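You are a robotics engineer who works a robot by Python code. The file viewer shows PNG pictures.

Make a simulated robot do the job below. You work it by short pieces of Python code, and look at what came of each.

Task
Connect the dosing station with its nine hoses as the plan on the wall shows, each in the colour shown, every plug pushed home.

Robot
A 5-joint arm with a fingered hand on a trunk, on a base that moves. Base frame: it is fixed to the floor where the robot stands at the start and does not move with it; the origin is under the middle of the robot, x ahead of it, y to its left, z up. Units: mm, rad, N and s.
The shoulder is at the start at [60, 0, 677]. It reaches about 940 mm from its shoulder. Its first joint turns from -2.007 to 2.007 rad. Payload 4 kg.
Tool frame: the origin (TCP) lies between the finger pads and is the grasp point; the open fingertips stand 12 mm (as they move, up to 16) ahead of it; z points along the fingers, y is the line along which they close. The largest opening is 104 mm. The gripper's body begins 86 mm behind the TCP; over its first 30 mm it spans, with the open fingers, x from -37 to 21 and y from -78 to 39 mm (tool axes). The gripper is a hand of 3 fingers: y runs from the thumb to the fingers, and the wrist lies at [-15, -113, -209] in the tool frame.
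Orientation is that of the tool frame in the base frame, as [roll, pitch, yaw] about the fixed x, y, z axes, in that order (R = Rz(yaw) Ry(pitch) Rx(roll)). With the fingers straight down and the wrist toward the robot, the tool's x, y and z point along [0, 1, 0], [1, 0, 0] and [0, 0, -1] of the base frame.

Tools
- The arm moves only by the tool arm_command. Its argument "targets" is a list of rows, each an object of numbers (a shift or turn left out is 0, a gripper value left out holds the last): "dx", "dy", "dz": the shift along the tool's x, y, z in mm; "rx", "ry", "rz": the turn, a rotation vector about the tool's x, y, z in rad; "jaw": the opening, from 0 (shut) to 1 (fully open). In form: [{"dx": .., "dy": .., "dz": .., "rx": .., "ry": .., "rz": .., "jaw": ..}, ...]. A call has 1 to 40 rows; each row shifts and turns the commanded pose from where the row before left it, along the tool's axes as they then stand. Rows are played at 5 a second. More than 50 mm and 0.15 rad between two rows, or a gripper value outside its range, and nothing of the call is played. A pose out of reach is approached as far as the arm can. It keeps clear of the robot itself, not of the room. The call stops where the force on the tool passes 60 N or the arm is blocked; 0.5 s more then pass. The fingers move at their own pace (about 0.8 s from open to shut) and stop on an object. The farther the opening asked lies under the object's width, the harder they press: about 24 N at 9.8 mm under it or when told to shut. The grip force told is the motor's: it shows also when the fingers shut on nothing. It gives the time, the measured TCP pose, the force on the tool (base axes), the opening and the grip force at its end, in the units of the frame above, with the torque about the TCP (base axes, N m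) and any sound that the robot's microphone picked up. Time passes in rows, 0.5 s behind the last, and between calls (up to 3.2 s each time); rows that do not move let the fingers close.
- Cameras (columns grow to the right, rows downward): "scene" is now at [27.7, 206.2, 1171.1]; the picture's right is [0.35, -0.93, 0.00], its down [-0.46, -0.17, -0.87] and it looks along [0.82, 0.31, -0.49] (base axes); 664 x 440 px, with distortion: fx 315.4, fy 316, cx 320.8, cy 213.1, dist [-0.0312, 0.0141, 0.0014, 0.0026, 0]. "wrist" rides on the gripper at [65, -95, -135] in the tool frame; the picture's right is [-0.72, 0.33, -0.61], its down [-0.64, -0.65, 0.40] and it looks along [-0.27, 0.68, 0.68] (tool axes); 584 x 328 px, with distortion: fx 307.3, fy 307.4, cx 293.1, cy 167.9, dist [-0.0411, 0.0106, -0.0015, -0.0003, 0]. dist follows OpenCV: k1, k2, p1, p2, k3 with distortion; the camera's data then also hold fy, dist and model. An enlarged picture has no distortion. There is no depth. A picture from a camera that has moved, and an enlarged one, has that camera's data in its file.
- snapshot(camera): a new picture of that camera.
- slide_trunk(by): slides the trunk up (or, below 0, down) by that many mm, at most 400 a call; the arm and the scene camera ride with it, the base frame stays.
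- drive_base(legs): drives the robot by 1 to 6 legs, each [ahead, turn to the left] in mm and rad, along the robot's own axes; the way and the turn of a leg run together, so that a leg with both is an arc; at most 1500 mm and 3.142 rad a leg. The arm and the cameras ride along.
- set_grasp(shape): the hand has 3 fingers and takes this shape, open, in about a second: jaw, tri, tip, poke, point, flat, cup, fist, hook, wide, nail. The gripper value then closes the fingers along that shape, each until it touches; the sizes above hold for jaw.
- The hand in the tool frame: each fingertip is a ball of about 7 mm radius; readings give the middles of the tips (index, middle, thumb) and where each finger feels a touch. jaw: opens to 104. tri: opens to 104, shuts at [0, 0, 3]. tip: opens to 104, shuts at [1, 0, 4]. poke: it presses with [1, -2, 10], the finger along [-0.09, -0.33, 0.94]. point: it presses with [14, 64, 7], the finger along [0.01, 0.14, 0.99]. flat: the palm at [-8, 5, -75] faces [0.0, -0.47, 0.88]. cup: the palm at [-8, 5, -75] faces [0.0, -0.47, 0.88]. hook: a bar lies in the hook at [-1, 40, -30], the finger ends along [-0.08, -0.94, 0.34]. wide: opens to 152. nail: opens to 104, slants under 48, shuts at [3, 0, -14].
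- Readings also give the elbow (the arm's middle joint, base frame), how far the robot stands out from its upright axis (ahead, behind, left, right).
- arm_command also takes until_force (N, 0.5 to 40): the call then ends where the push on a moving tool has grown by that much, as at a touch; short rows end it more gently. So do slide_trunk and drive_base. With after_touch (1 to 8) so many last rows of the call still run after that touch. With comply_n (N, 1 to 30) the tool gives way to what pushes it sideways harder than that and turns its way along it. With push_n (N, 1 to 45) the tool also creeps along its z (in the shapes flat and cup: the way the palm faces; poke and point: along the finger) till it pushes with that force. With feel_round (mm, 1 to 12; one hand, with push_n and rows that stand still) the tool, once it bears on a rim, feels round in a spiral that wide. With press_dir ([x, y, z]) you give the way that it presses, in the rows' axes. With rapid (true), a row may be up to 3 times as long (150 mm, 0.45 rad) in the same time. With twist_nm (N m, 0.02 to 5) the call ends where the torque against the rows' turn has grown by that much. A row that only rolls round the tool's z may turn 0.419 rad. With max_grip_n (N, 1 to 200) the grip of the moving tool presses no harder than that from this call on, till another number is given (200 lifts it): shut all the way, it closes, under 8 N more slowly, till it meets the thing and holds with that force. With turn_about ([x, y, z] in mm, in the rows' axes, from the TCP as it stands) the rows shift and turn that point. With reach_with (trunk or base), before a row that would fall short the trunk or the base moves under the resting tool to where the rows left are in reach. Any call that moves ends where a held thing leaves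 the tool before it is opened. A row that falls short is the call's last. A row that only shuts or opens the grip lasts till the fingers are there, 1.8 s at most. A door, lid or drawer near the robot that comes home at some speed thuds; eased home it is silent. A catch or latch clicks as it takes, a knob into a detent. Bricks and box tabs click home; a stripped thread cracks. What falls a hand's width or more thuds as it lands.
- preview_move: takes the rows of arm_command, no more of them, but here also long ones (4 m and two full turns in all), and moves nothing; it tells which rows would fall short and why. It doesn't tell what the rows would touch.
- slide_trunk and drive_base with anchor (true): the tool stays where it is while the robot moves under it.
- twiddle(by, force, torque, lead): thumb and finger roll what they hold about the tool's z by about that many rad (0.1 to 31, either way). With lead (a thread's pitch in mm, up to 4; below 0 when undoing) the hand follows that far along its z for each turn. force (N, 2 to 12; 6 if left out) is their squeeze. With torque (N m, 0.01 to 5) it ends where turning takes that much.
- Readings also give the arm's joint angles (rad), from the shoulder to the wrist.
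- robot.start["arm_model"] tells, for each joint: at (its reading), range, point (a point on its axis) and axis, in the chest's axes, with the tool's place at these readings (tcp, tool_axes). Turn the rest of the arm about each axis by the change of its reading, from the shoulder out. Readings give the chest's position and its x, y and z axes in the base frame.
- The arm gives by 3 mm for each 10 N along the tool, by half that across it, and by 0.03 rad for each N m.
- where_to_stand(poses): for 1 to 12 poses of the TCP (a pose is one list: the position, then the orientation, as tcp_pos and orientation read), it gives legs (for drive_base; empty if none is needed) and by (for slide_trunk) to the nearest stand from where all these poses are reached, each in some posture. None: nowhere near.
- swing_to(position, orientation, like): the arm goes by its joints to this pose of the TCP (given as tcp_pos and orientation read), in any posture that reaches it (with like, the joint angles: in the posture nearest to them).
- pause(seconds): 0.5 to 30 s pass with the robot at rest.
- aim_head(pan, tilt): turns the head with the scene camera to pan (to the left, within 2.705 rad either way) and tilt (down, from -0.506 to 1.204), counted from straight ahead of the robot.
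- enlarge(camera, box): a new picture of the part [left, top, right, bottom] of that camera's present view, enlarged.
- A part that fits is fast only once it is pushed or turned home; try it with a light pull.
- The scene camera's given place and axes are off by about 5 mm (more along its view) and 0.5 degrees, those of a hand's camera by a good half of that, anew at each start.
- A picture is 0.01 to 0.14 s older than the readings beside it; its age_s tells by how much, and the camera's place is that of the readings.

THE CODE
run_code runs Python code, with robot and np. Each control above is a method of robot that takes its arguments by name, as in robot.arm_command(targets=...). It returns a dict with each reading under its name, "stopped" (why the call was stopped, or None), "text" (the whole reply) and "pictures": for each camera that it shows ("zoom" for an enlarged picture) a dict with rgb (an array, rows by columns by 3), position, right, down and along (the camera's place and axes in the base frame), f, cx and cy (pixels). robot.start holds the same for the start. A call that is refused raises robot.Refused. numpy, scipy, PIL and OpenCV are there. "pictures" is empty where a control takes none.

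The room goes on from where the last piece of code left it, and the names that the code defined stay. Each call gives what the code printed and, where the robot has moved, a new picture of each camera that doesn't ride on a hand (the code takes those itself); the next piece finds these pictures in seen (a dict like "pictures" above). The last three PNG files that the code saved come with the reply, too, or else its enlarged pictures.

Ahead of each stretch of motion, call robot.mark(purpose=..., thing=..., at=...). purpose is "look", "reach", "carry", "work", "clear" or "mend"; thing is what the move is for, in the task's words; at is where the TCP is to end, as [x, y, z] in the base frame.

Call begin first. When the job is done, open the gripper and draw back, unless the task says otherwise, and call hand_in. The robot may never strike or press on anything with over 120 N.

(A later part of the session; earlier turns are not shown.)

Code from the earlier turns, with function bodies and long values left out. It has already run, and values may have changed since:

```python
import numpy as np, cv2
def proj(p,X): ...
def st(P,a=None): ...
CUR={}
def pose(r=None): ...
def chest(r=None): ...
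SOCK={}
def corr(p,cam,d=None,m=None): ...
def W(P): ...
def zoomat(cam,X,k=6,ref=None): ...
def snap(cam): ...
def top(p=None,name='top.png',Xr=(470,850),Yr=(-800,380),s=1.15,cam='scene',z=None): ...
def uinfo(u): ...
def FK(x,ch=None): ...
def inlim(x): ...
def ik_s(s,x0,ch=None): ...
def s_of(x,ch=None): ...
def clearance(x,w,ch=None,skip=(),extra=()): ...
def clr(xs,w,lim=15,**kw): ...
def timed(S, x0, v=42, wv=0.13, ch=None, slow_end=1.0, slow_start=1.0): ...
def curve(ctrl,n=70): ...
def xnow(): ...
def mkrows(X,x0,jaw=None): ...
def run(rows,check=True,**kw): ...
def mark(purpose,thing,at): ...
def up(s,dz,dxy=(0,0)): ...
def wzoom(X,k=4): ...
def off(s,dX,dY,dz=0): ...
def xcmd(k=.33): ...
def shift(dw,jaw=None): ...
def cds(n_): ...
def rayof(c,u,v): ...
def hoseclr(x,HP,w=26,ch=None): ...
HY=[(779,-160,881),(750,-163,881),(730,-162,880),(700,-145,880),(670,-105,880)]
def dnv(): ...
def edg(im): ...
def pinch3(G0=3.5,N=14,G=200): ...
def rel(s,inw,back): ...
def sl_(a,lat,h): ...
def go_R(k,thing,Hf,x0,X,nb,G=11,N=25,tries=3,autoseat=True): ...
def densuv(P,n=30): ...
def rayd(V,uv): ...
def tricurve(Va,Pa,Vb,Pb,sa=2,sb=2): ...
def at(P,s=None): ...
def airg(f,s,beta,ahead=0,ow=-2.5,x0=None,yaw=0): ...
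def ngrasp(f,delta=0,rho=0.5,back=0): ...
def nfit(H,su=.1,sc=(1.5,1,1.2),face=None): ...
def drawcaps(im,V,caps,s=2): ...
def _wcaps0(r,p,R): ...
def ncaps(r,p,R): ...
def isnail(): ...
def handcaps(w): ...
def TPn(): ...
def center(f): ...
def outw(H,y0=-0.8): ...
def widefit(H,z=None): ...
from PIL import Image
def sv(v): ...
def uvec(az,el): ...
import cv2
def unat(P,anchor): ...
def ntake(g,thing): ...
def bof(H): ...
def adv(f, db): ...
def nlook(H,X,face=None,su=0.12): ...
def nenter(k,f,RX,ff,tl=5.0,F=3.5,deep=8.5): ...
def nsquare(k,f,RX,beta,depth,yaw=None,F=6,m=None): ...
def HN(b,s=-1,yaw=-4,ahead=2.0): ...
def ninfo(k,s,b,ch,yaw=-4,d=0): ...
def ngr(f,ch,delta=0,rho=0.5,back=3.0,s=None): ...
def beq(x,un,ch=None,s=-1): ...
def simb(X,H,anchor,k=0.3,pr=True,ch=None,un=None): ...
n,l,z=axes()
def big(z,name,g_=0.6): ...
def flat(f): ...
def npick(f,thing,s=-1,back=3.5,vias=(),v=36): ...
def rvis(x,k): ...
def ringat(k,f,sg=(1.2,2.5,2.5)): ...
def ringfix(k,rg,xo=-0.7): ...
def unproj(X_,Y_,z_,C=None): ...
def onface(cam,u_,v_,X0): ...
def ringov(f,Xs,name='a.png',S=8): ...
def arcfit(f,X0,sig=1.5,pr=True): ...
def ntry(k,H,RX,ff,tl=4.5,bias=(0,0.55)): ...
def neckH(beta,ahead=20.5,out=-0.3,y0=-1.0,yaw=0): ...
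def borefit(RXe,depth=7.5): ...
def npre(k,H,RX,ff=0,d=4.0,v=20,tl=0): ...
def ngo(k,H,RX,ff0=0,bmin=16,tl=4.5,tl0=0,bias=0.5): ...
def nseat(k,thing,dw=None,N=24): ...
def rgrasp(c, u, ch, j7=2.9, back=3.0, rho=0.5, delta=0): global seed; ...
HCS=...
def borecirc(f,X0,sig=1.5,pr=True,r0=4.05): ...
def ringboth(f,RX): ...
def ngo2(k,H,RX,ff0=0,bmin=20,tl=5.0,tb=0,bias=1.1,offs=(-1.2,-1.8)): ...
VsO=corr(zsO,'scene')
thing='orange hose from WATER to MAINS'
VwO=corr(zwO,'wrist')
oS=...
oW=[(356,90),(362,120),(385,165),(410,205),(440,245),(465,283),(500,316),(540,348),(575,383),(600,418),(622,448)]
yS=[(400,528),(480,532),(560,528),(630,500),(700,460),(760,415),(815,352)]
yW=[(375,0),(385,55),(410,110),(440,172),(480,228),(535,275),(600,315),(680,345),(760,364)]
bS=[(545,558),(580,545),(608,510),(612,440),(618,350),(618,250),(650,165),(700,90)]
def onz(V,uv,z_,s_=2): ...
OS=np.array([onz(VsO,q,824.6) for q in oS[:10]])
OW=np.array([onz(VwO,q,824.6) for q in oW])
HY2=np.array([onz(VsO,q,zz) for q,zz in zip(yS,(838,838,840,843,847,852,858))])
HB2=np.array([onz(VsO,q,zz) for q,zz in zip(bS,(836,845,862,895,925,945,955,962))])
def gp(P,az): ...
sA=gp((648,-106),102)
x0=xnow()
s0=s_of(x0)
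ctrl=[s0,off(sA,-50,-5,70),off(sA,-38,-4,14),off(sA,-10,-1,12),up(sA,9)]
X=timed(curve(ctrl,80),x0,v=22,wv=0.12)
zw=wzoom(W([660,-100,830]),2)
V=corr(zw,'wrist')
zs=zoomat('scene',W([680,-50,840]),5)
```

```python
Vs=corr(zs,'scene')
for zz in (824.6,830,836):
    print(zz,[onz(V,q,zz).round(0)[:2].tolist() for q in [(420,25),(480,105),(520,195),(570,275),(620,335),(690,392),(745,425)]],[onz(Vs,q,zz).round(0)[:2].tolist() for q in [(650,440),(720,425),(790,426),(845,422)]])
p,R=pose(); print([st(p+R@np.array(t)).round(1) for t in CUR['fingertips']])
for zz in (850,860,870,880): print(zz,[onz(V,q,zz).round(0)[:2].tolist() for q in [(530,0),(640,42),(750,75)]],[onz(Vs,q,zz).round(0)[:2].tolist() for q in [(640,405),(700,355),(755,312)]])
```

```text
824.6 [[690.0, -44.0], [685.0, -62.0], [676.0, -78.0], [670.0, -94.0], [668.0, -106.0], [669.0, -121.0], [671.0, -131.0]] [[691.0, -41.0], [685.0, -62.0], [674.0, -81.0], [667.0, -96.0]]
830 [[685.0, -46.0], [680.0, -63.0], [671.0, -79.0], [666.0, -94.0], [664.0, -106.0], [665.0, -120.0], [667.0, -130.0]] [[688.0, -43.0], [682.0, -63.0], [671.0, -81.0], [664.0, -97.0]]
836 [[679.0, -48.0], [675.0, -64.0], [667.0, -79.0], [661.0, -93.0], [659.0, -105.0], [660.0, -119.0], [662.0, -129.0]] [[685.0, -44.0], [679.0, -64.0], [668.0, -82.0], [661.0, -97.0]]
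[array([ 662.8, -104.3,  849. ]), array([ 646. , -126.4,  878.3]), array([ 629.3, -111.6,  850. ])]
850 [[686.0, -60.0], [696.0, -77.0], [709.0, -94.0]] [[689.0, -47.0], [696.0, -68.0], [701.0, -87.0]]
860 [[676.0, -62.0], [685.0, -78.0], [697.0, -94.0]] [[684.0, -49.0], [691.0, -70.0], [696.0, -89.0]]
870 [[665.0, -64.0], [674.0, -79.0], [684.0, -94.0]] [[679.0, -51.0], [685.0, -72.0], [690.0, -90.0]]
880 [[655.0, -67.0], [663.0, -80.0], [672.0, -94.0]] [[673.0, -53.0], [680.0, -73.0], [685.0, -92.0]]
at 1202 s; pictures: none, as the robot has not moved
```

```python
sA=gp((664.5,-103),102); x0=xcmd(); s0=s_of(x0)
X=timed(curve([s0,up(sA,21),up(sA,15),up(sA,0.6)],40),x0,v=8,wv=0.12)
mark('reach',thing,sA[:3]); run(mkrows(X,x0,20),False,until_force=3.0)
zw=wzoom(W([664,-103,826]),3); big(zw,'b.png',0.8)
```

```text
t 1204.7 stop None tcp [553.1, 382.4, 815.5] st [ 664.8 -100.9  815.5] ori [3.134, -0.224, 2.533] F [-0.8, -1.0, -0.3] M [-0.01, -0.03, 0.01] w 19.9 gf 0.0 q [-1.115  1.255  1.62  -0.417  0.358] chest [329.3, -194.9, 1277.1]
at 1205 s; pictures: scene, b.png
```

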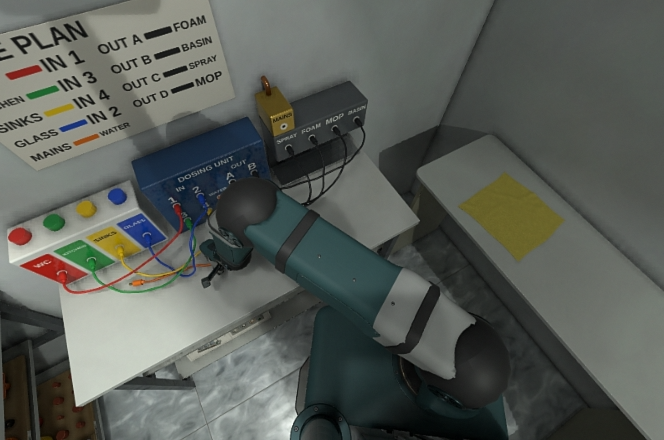

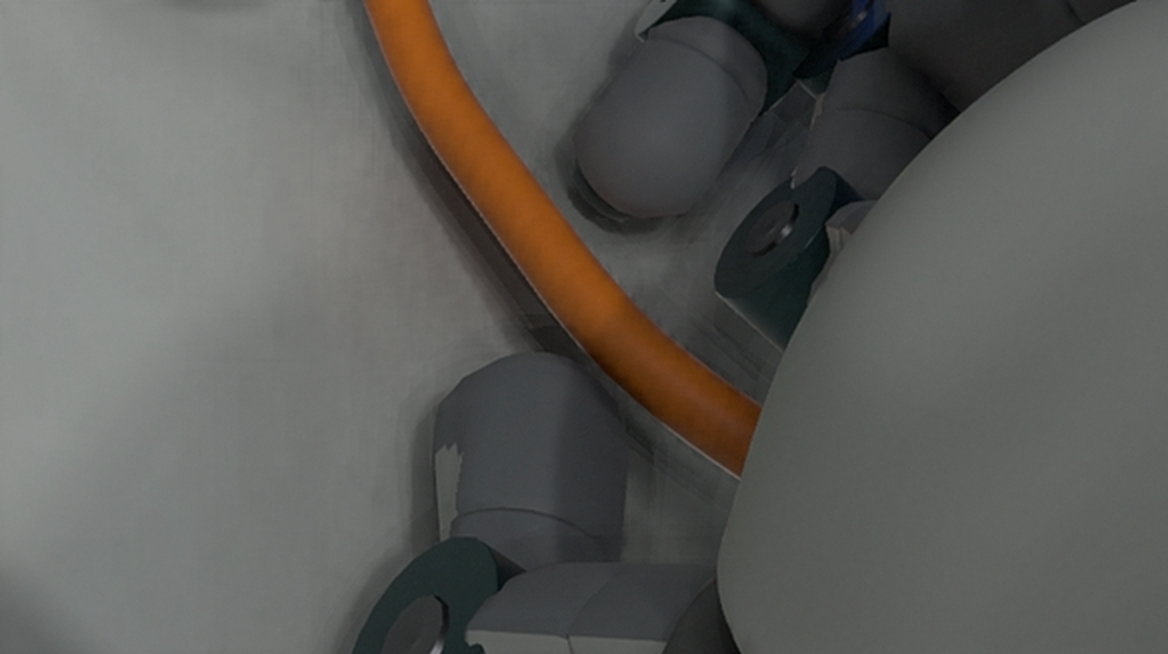

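```python
x0=xcmd(); s0=s_of(x0); sB=gp((606,-52),104)
ctrl=[s0,up(gp((615,-108),103),0.3),up(sB,0.3)]
X=timed(curve(ctrl,50),x0,v=11,wv=0.1); print(len(X))
mark('work',thing,sB[:3]); run(mkrows(X,x0,20),False)
zw=wzoom(W([606,-52,826]),2); big(zw,'b.png',0.8)
zs=zoomat('scene',W([660,-20,840]),4.5); big(zs,'a.png',0.8)
```

```text
12
t 1207.4 stop None tcp [474.6, 380.7, 815.5] st [606.5 -48.3 815.5] ori [3.132, -0.301, 2.571] F [1.1, 0.7, 0.7] M [0.02, 0.01, 0.01] w 19.4 gf 0.1 q [-1.241  1.246  1.703 -0.52   0.471] chest [329.4, -194.8, 1277.1]
at 1208 s; pictures: scene, b.png, a.png
```

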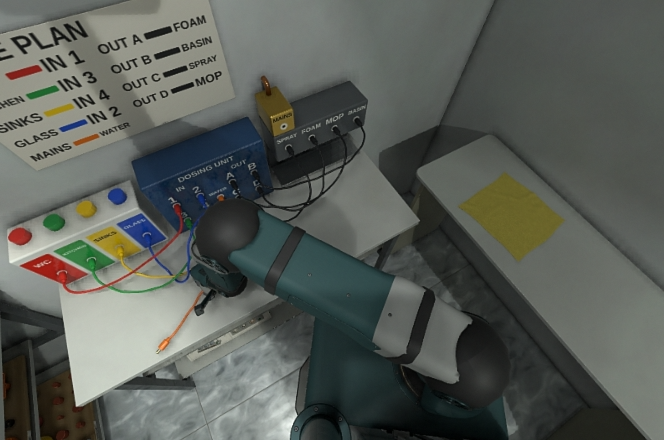

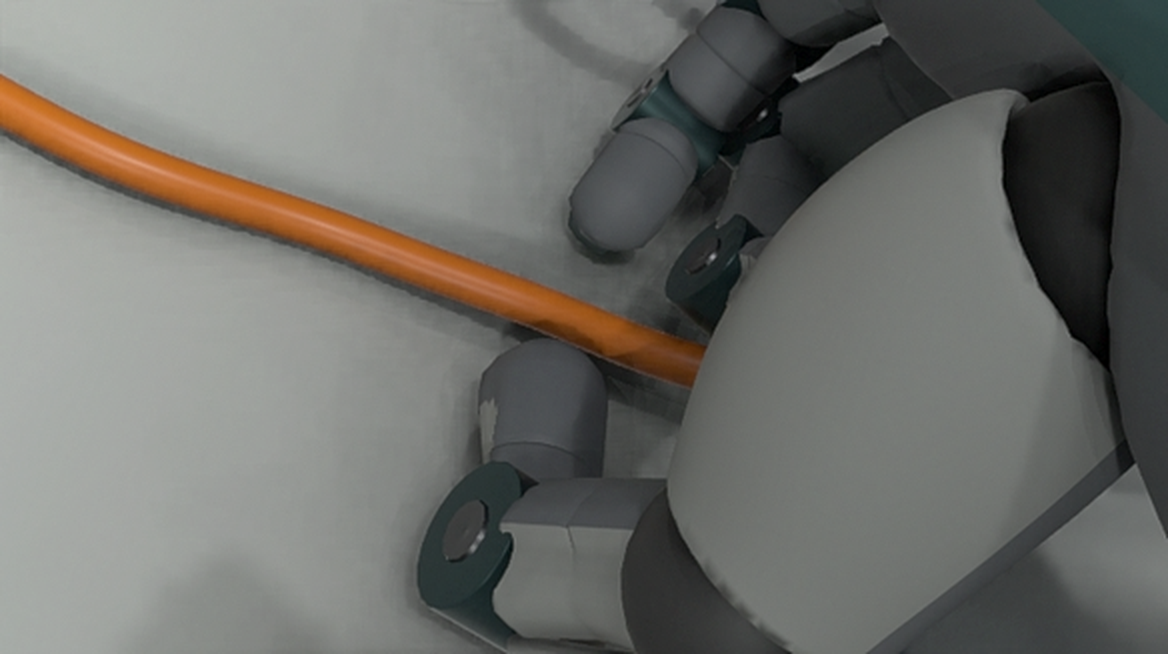

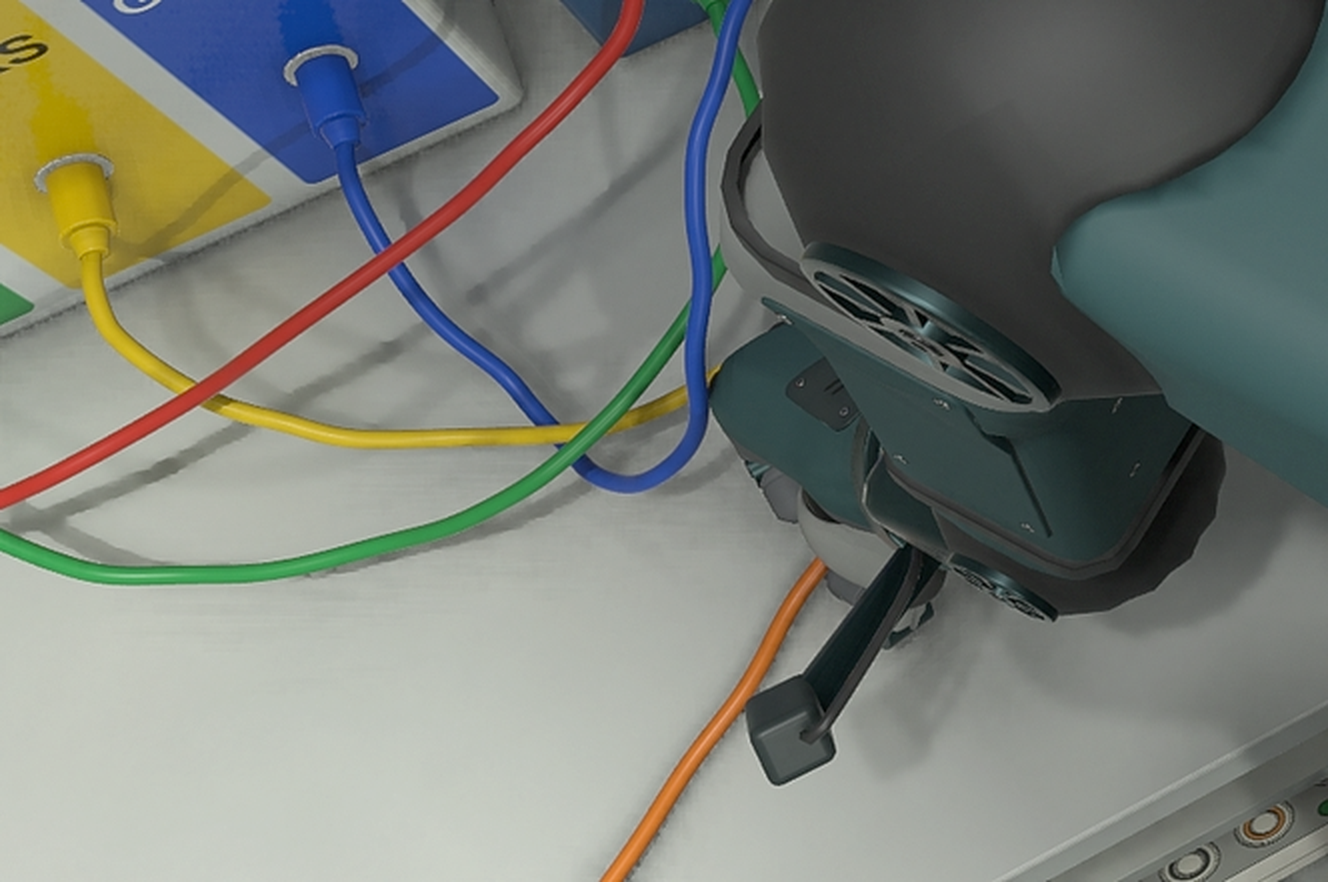

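```python
ps=snap('scene'); top(Xr=(450,850),Yr=(-560,200),s=1.7,p=ps)
mark('reach',thing,pose()[0])
run([{},{},dict(jaw=0.0),{}],False,push_n=3.0,press_dir=dnv(),max_grip_n=6)
x0=xcmd(); s0=s_of(x0)
mark('carry',thing,up(s0,25)[:3])
run(mkrows([ik_s(up(s0,d_),x0) for d_ in (5,13,22)],x0),False,max_grip_n=16)
p,R=pose(); zw=wzoom(p+R@TPn(),2.5); big(zw,'b.png',0.8)
```

```text
t 1211.0 stop None tcp [475.1, 380.5, 814.8] st [606.7 -48.8 814.8] ori [3.132, -0.301, 2.573] F [-1.0, -0.5, 3.0] M [-0.02, -0.01, -0.02] w 0.1 gf 5.9 q [-1.239  1.251  1.7   -0.524  0.469] chest [329.3, -195.1, 1277.1]
  > mean force: [-0.25, -0.38, 1.45]
  > touch: [-, -, [-1.0, -5.6, -6.9]]
t 1212.0 stop None tcp [474.0, 379.7, 834.3] st [605.4 -48.6 834.3] ori [3.133, -0.301, 2.572] F [0.6, 0.4, 0.3] M [0.01, 0.04, -0.06] w 0.1 gf 7.0 q [-1.241  1.196  1.745 -0.511  0.471] chest [329.4, -194.9, 1277.1]
at 1212 s; pictures: scene, top.png, b.png
```

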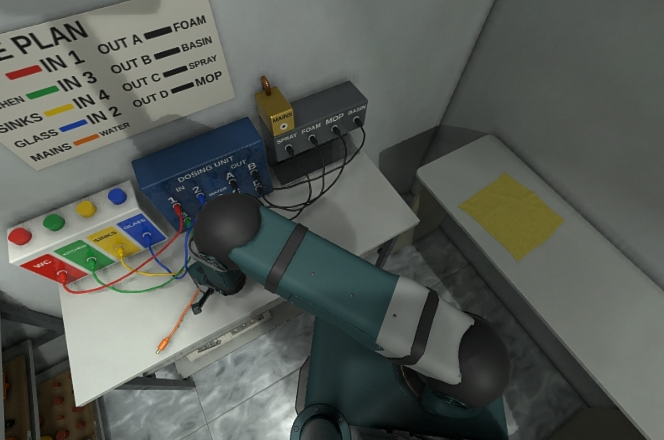

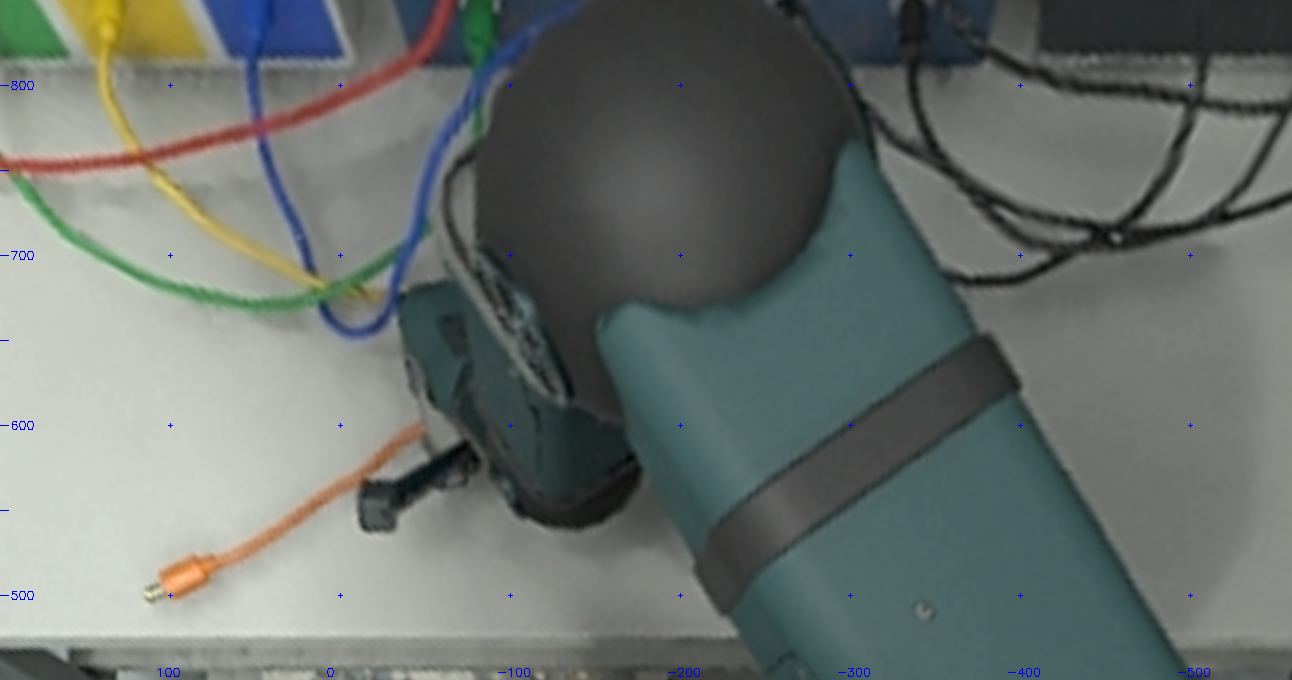

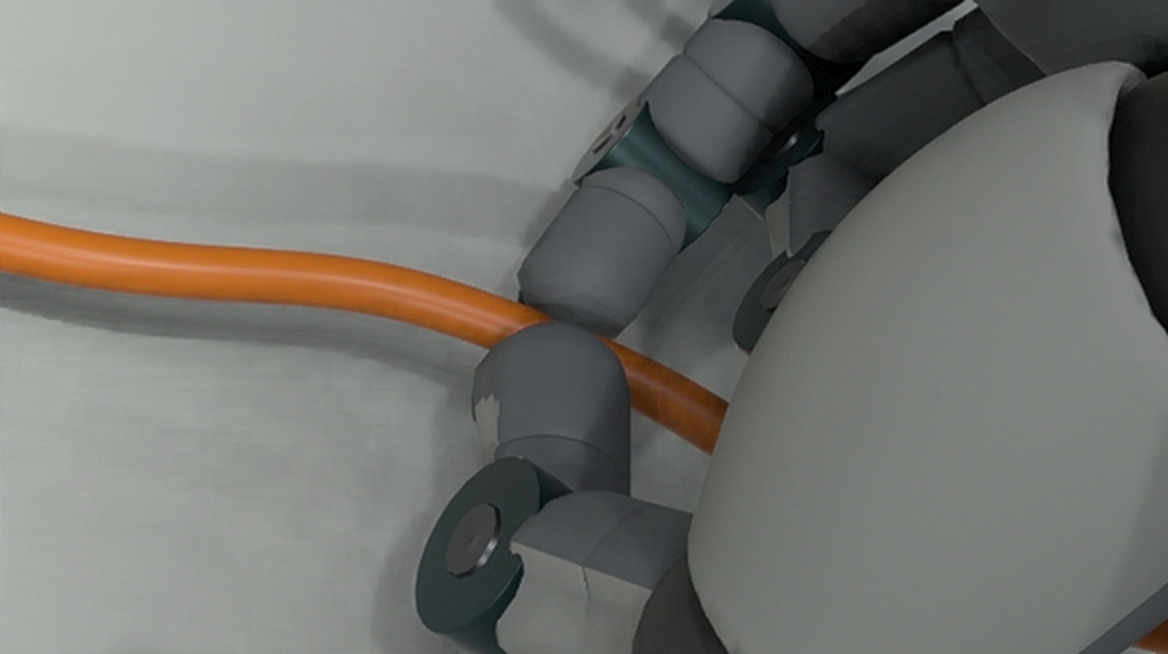

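```python
x0=xcmd(); s0=s_of(x0)
ctrl=[s0,np.r_[W([598,-65,900]),2.5,0.3],np.r_[W([590,-130,985]),2.8,-0.35]]
X=timed(curve(ctrl,60),x0,v=22,wv=0.11); print(len(X),all(inlim(x) for x in X),[round(np.linalg.norm(FK(x)[0]+FK(x)[1]@TPn()-(SOCK['WATER']-34*n))) for x in X[::3]],min(hoseclr(x,HB2,2)[0] for x in X))
mark('carry',thing,ctrl[-1][:3]); run(mkrows(X,x0),False,max_grip_n=16)
pw=snap('wrist'); Image.fromarray(pw['rgb']).resize((1168,656),Image.LANCZOS).save('c.png')
zs=zoomat('scene',W([560,-60,880]),2.5); big(zs,'a.png',0.8)
```

```text
13 True [245, 232, 220, 220, 222] (15.0, 'prox')
t 1215.0 stop None tcp [517.8, 310.9, 985.7] st [ 590.1 -128.7  985.7] ori [-2.82, 0.114, -3.074] F [-0.3, 0.0, -0.6] M [-0.01, -0.01, -0.03] w 0.1 gf 7.7 q [-1.183  0.737  1.861  0.202 -0.346] chest [329.5, -194.7, 1277.1]
at 1215 s; pictures: scene, c.png, a.png
```

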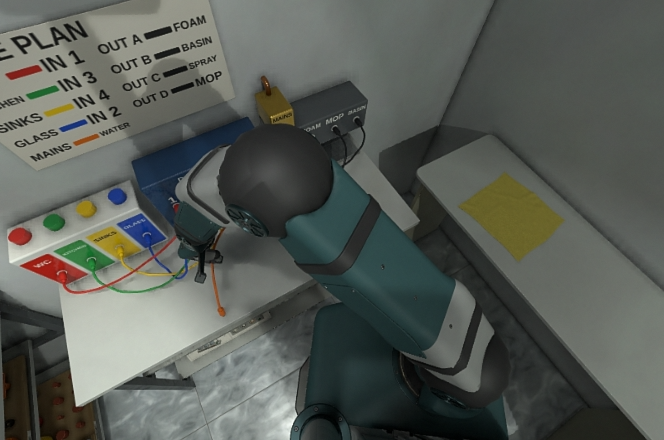

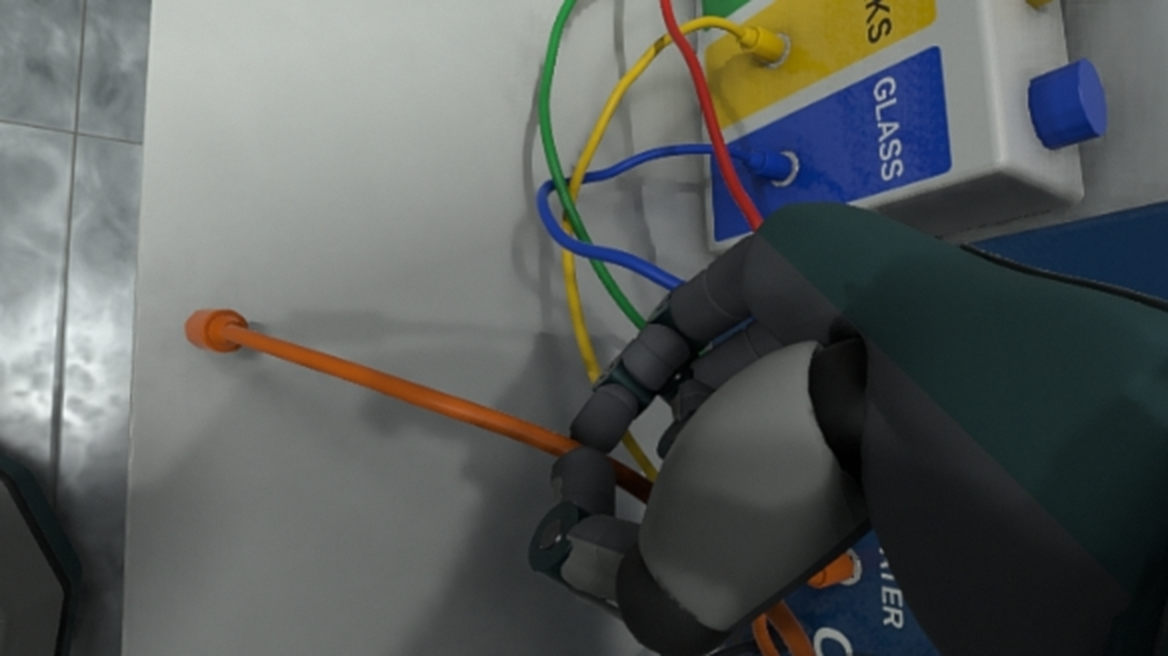

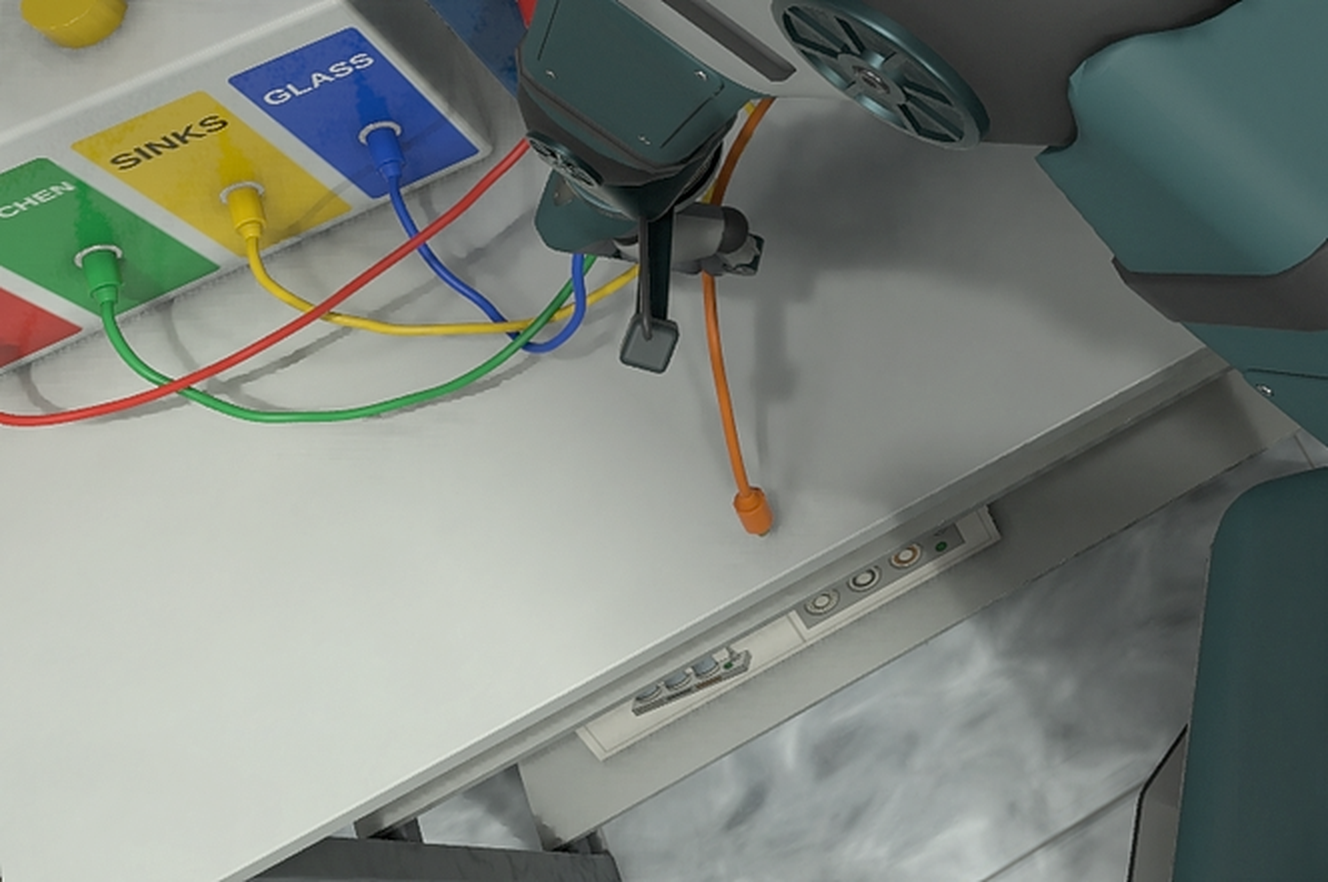

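```python
Vs=corr(zs,'scene'); zw=wzoom(W([510,-95,850]),2); Vw=corr(zw,'wrist')
def blob(z_):
    a=z_['rgb'].astype(float); m=((a[...,0]>1.7*a[...,2]+10)&(a[...,0]>1.45*a[...,1])&(a[...,1]>1.25*a[...,2])).astype(np.uint8)
    dt=cv2.distanceTransform(m,cv2.DIST_L2,5); v_,u_=np.unravel_index(dt.argmax(),dt.shape); return u_,v_,dt.max()
bw=blob(zw); C1,d1=rayof(Vs,753/2,512/2); C2,d2=rayof(Vw,bw[0],bw[1])
t=np.linalg.lstsq(np.c_[d1,-d2],C2-C1,rcond=None)[0]; print(bw,st(C1+t[0]*d1).round(0),st(C2+t[1]*d2).round(0), 'by size',st(C2+d2*Vw['f']*8.4/bw[2]).round(0))
HAF=np.array([[778,-260,966],unproj(780,-315,950),unproj(740,-370,925),unproj(708,-415,905),unproj(706,-470,905),unproj(725,-520,925),unproj(770,-550,960),unproj(830,-580,995),[778,-530,1011]]); print(HAF.round(0).tolist())
x0=xcmd(); s0=s_of(x0)
ctrl=[s0,np.r_[W([575,-200,1025]),3.0,-1.1],np.r_[W([575,-310,1025]),3.15,-2.1],np.r_[W([603,-365,1000]),3.2,-2.8]]
X=timed(curve(ctrl,60),x0,v=24,wv=0.125); print(len(X),all(inlim(x) for x in X),clr(X,2,30),min(hoseclr(x,HAF,2)[0] for x in X))
for x in list(X[::3])+[X[-1]]:
    p_,R_=FK(x); print(st(p_).round(0),round(np.linalg.norm(p_+R_@TPn()-(SOCK['WATER']-34*n))),uinfo(R_[:,0]))
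for P in ([575,-300,850],[565,-290,840],[560,-300,835]):
  for pit in (3.1,3.25,3.4):
    x=ik_s(np.r_[W(P),pit,-2.8],X[-1]); p_,R_=FK(x); print(P,pit,uinfo(R_[:,0]),hoseclr(x,HAF,20)[0],hoseclr(x,HCS,20)[0],round(clearance(x,20)['table'][0]),round(np.linalg.norm(p_+R_@TPn()-(SOCK['WATER']-34*n))))
```

```text
(np.int64(225), np.int64(121), np.float32(19.772097)) [509. -79. 852.] [509. -81. 852.] by size [508. -84. 887.]
[[778.0, -260.0, 966.0], [705.0, -303.0, 950.0], [685.0, -355.0, 925.0], [667.0, -399.0, 905.0], [665.0, -450.0, 905.0], [671.0, -489.0, 925.0], [690.0, -503.0, 960.0], [717.0, -515.0, 995.0], [778.0, -530.0, 1011.0]]
21 True {} (110.4, 'tprox')
[ 590. -131.  987.] 222 az 141.9 el -6.8
[ 585. -158. 1000.] 224 az 156.8 el -9.1
[ 579. -196. 1015.] 231 az 177.5 el -8.5
[ 575. -238. 1024.] 240 az -161.8 el -5.2
[ 577. -285. 1023.] 248 az -141.3 el -1.5
[ 587. -328. 1014.] 254 az -120.7 el 0.9
[ 600. -359. 1003.] 257 az -104.8 el 1.2
[ 603. -365. 1000.] 258 az -101.4 el 1.1
[575, -300, 850] 3.1 az -92.3 el -0.8 (95.1, 'tprox') (65.5, 'tprox') 19 240
[575, -300, 850] 3.25 az -92.3 el 2.1 (93.0, 'tprox') (60.8, 'tprox') 24 238
[575, -300, 850] 3.4 az -91.8 el 4.9 (89.5, 'thenar') (56.2, 'tprox') 28 236
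[565, -290, 840] 3.1 az -90.7 el -0.8 (111.8, 'tprox') (77.1, 'tprox') 9 248
[565, -290, 840] 3.25 az -90.6 el 2.1 (110.0, 'tprox') (72.6, 'tprox') 14 246
[565, -290, 840] 3.4 az -90.1 el 4.9 (99.2, 'wrist') (68.9, 'tprox') 18 243
[560, -300, 835] 3.1 az -91.7 el -0.8 (112.6, 'tprox') (77.8, 'tprox') 4 257
[560, -300, 835] 3.25 az -91.6 el 2.1 (110.7, 'tprox') (73.5, 'tprox') 9 255
[560, -300, 835] 3.4 az -91.1 el 4.9 (99.4, 'wrist') (70.0, 'tprox') 13 253
at 1215 s; pictures: 1857_zoom.png
```

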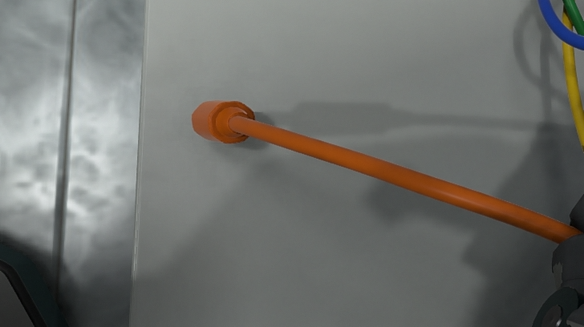

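```python
ctrl[-1]=np.r_[W([606,-352,1002]),3.2,-2.8]; ctrl[2]=np.r_[W([580,-300,1028]),3.15,-2.1]
X=timed(curve(ctrl,60),x0,v=24,wv=0.125); assert all(inlim(x) for x in X)
mark('carry',thing,ctrl[-1][:3]); run(mkrows(X,x0),False,max_grip_n=16)
pw=snap('wrist'); Image.fromarray(pw['rgb']).resize((1168,656),Image.LANCZOS).save('c.png')
zs=zoomat('scene',W([620,-380,900]),2.5); big(zs,'a.png',0.8)
```

```text
t 1219.9 stop None tcp [682.7, 158.7, 1004.7] st [ 605.8 -352.6 1004.7] ori [-2.551, -0.018, -0.986] F [1.2, 0.3, 0.0] M [0.02, 0.0, -0.01] w 0.1 gf 7.3 q [-0.794  0.632  1.993  0.572 -2.8  ] chest [329.6, -194.8, 1277.1]
at 1220 s; pictures: scene, c.png, a.png
```

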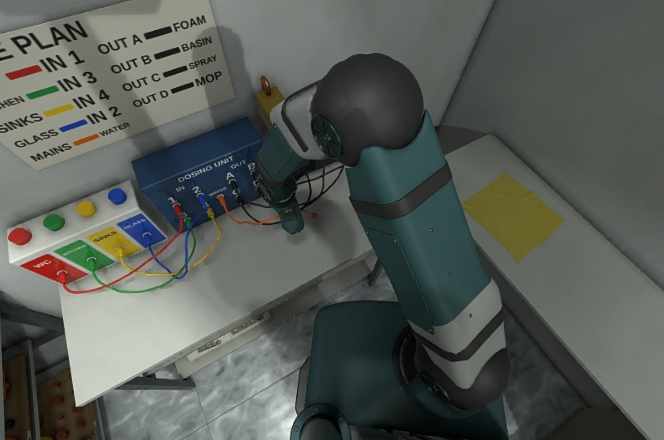

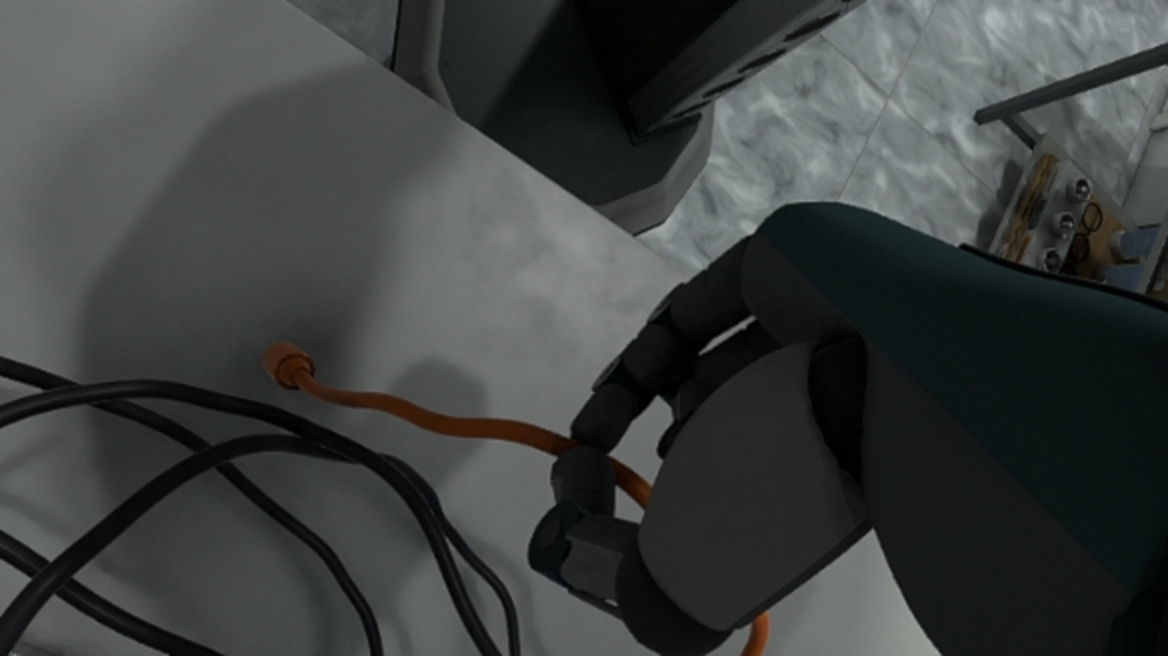

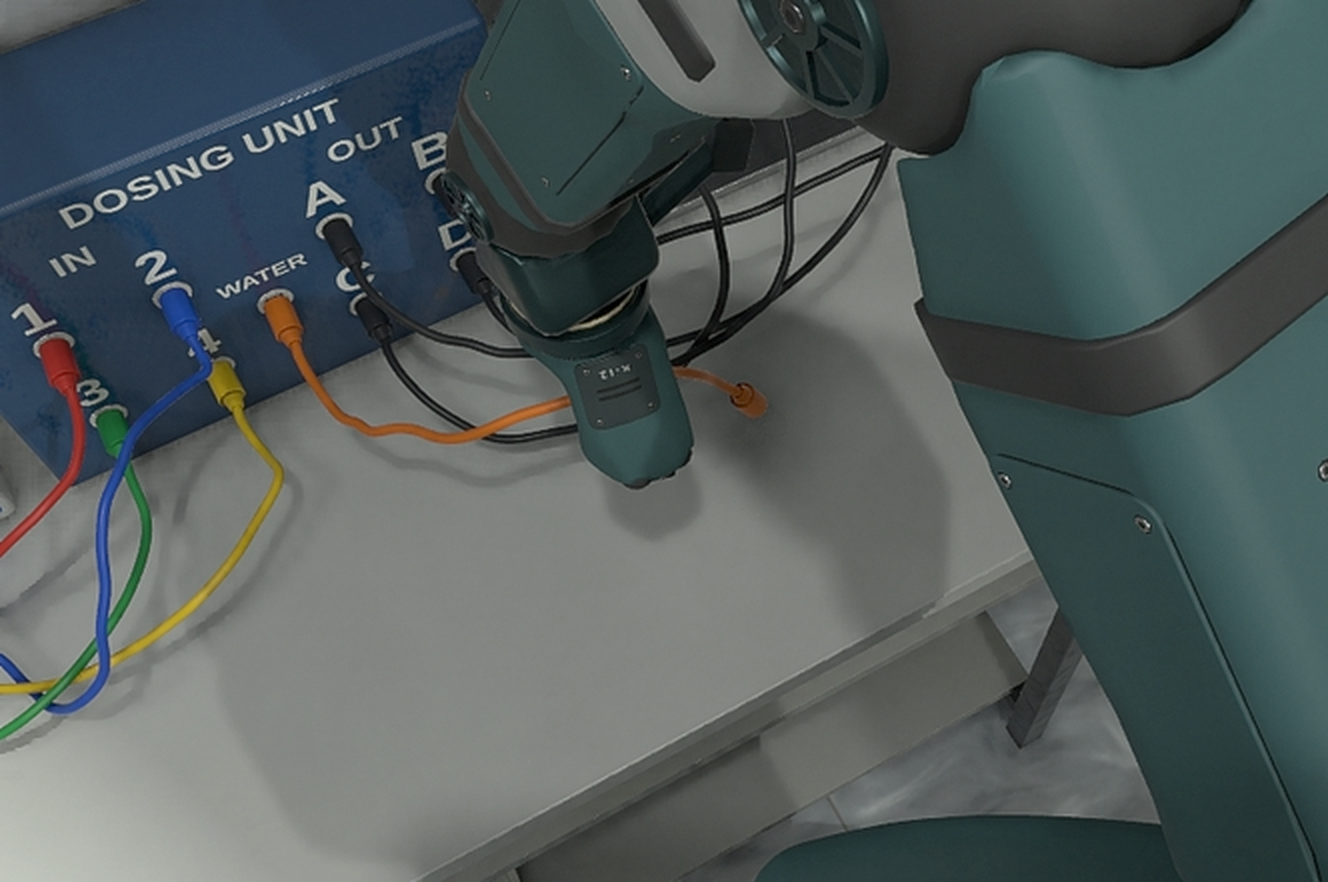

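```python
x0=xcmd(); s0=s_of(x0)
ctrl=[s0,np.r_[W([578,-348,978]),3.22,-2.82],np.r_[W([570,-318,900]),3.28,-2.82],np.r_[W([570,-292,832]),3.35,-2.82]]
X=timed(curve(ctrl,60),x0,v=20,wv=0.12); assert all(inlim(x) for x in X); print(clr(X,20,30))
mark('carry',thing,ctrl[-1][:3]); run(mkrows(X,x0),False,max_grip_n=16)
ps=snap('scene'); top(Xr=(450,850),Yr=(-600,-100),s=2.1,p=ps)
pw=snap('wrist'); Image.fromarray(pw['rgb']).resize((1168,656),Image.LANCZOS).save('c.png')
```

```text
{'table': (9.0, 'tip', 13)}
t 1223.6 stop None tcp [615.7, 178.1, 831.4] st [ 570.3 -292.5  831.4] ori [-2.696, -0.066, -0.814] F [0.3, 0.0, 0.5] M [0.0, 0.01, 0.01] w 0.1 gf 7.6 q [-0.944  1.096  1.777  0.48  -2.819] chest [329.4, -194.8, 1277.1]
at 1224 s; pictures: scene, top.png, c.png
```

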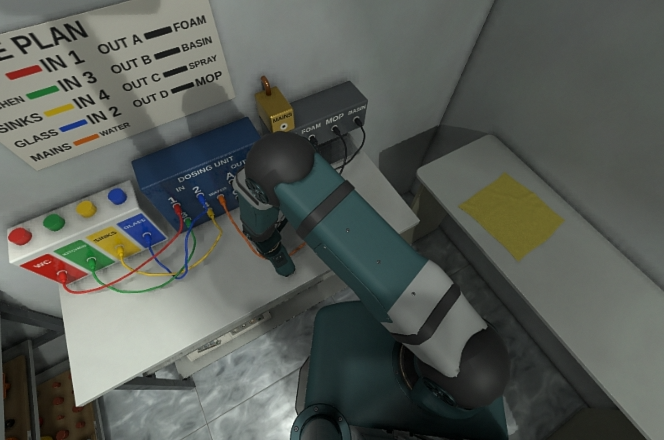

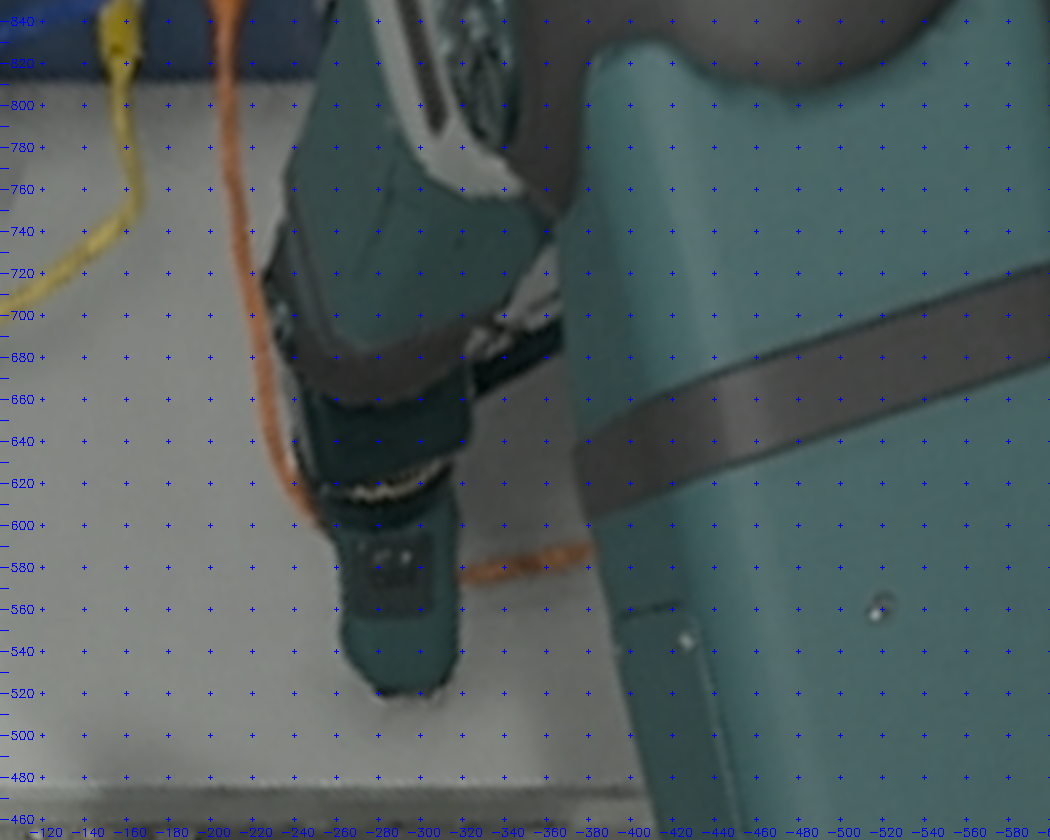

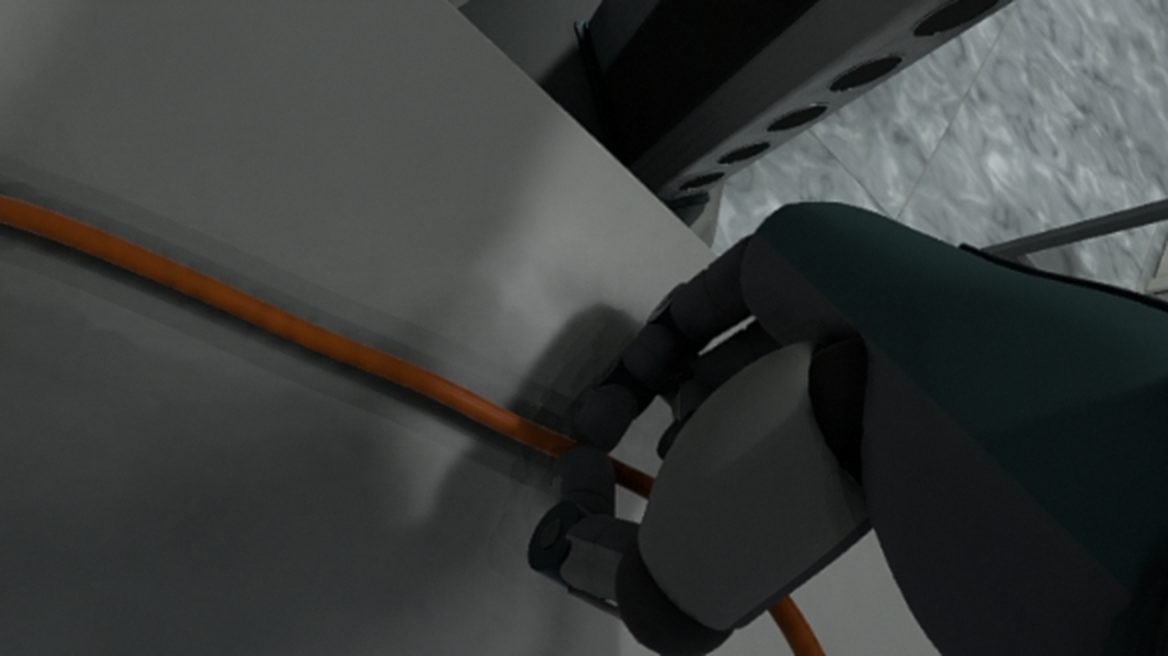

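```python
for nm in ['find','ngr','ntake','npick','flat','ngo2','nsquare','nseat','HN','widefit','nfit','leave','up','off','ik_s','s_of','hoseclr','clr']:
    try:
        print('-----',nm); cds(nm)
    except Exception as e: print(nm,'ERR',e)
```

```text
----- find
----- ngr
----- ntake
----- npick
----- flat
----- ngo2
----- nsquare
----- nseat
----- HN
----- widefit
----- nfit
----- leave
----- up
----- off
----- ik_s
----- s_of
----- hoseclr
----- clr
at 1224 s; pictures: none, as the robot has not moved
```

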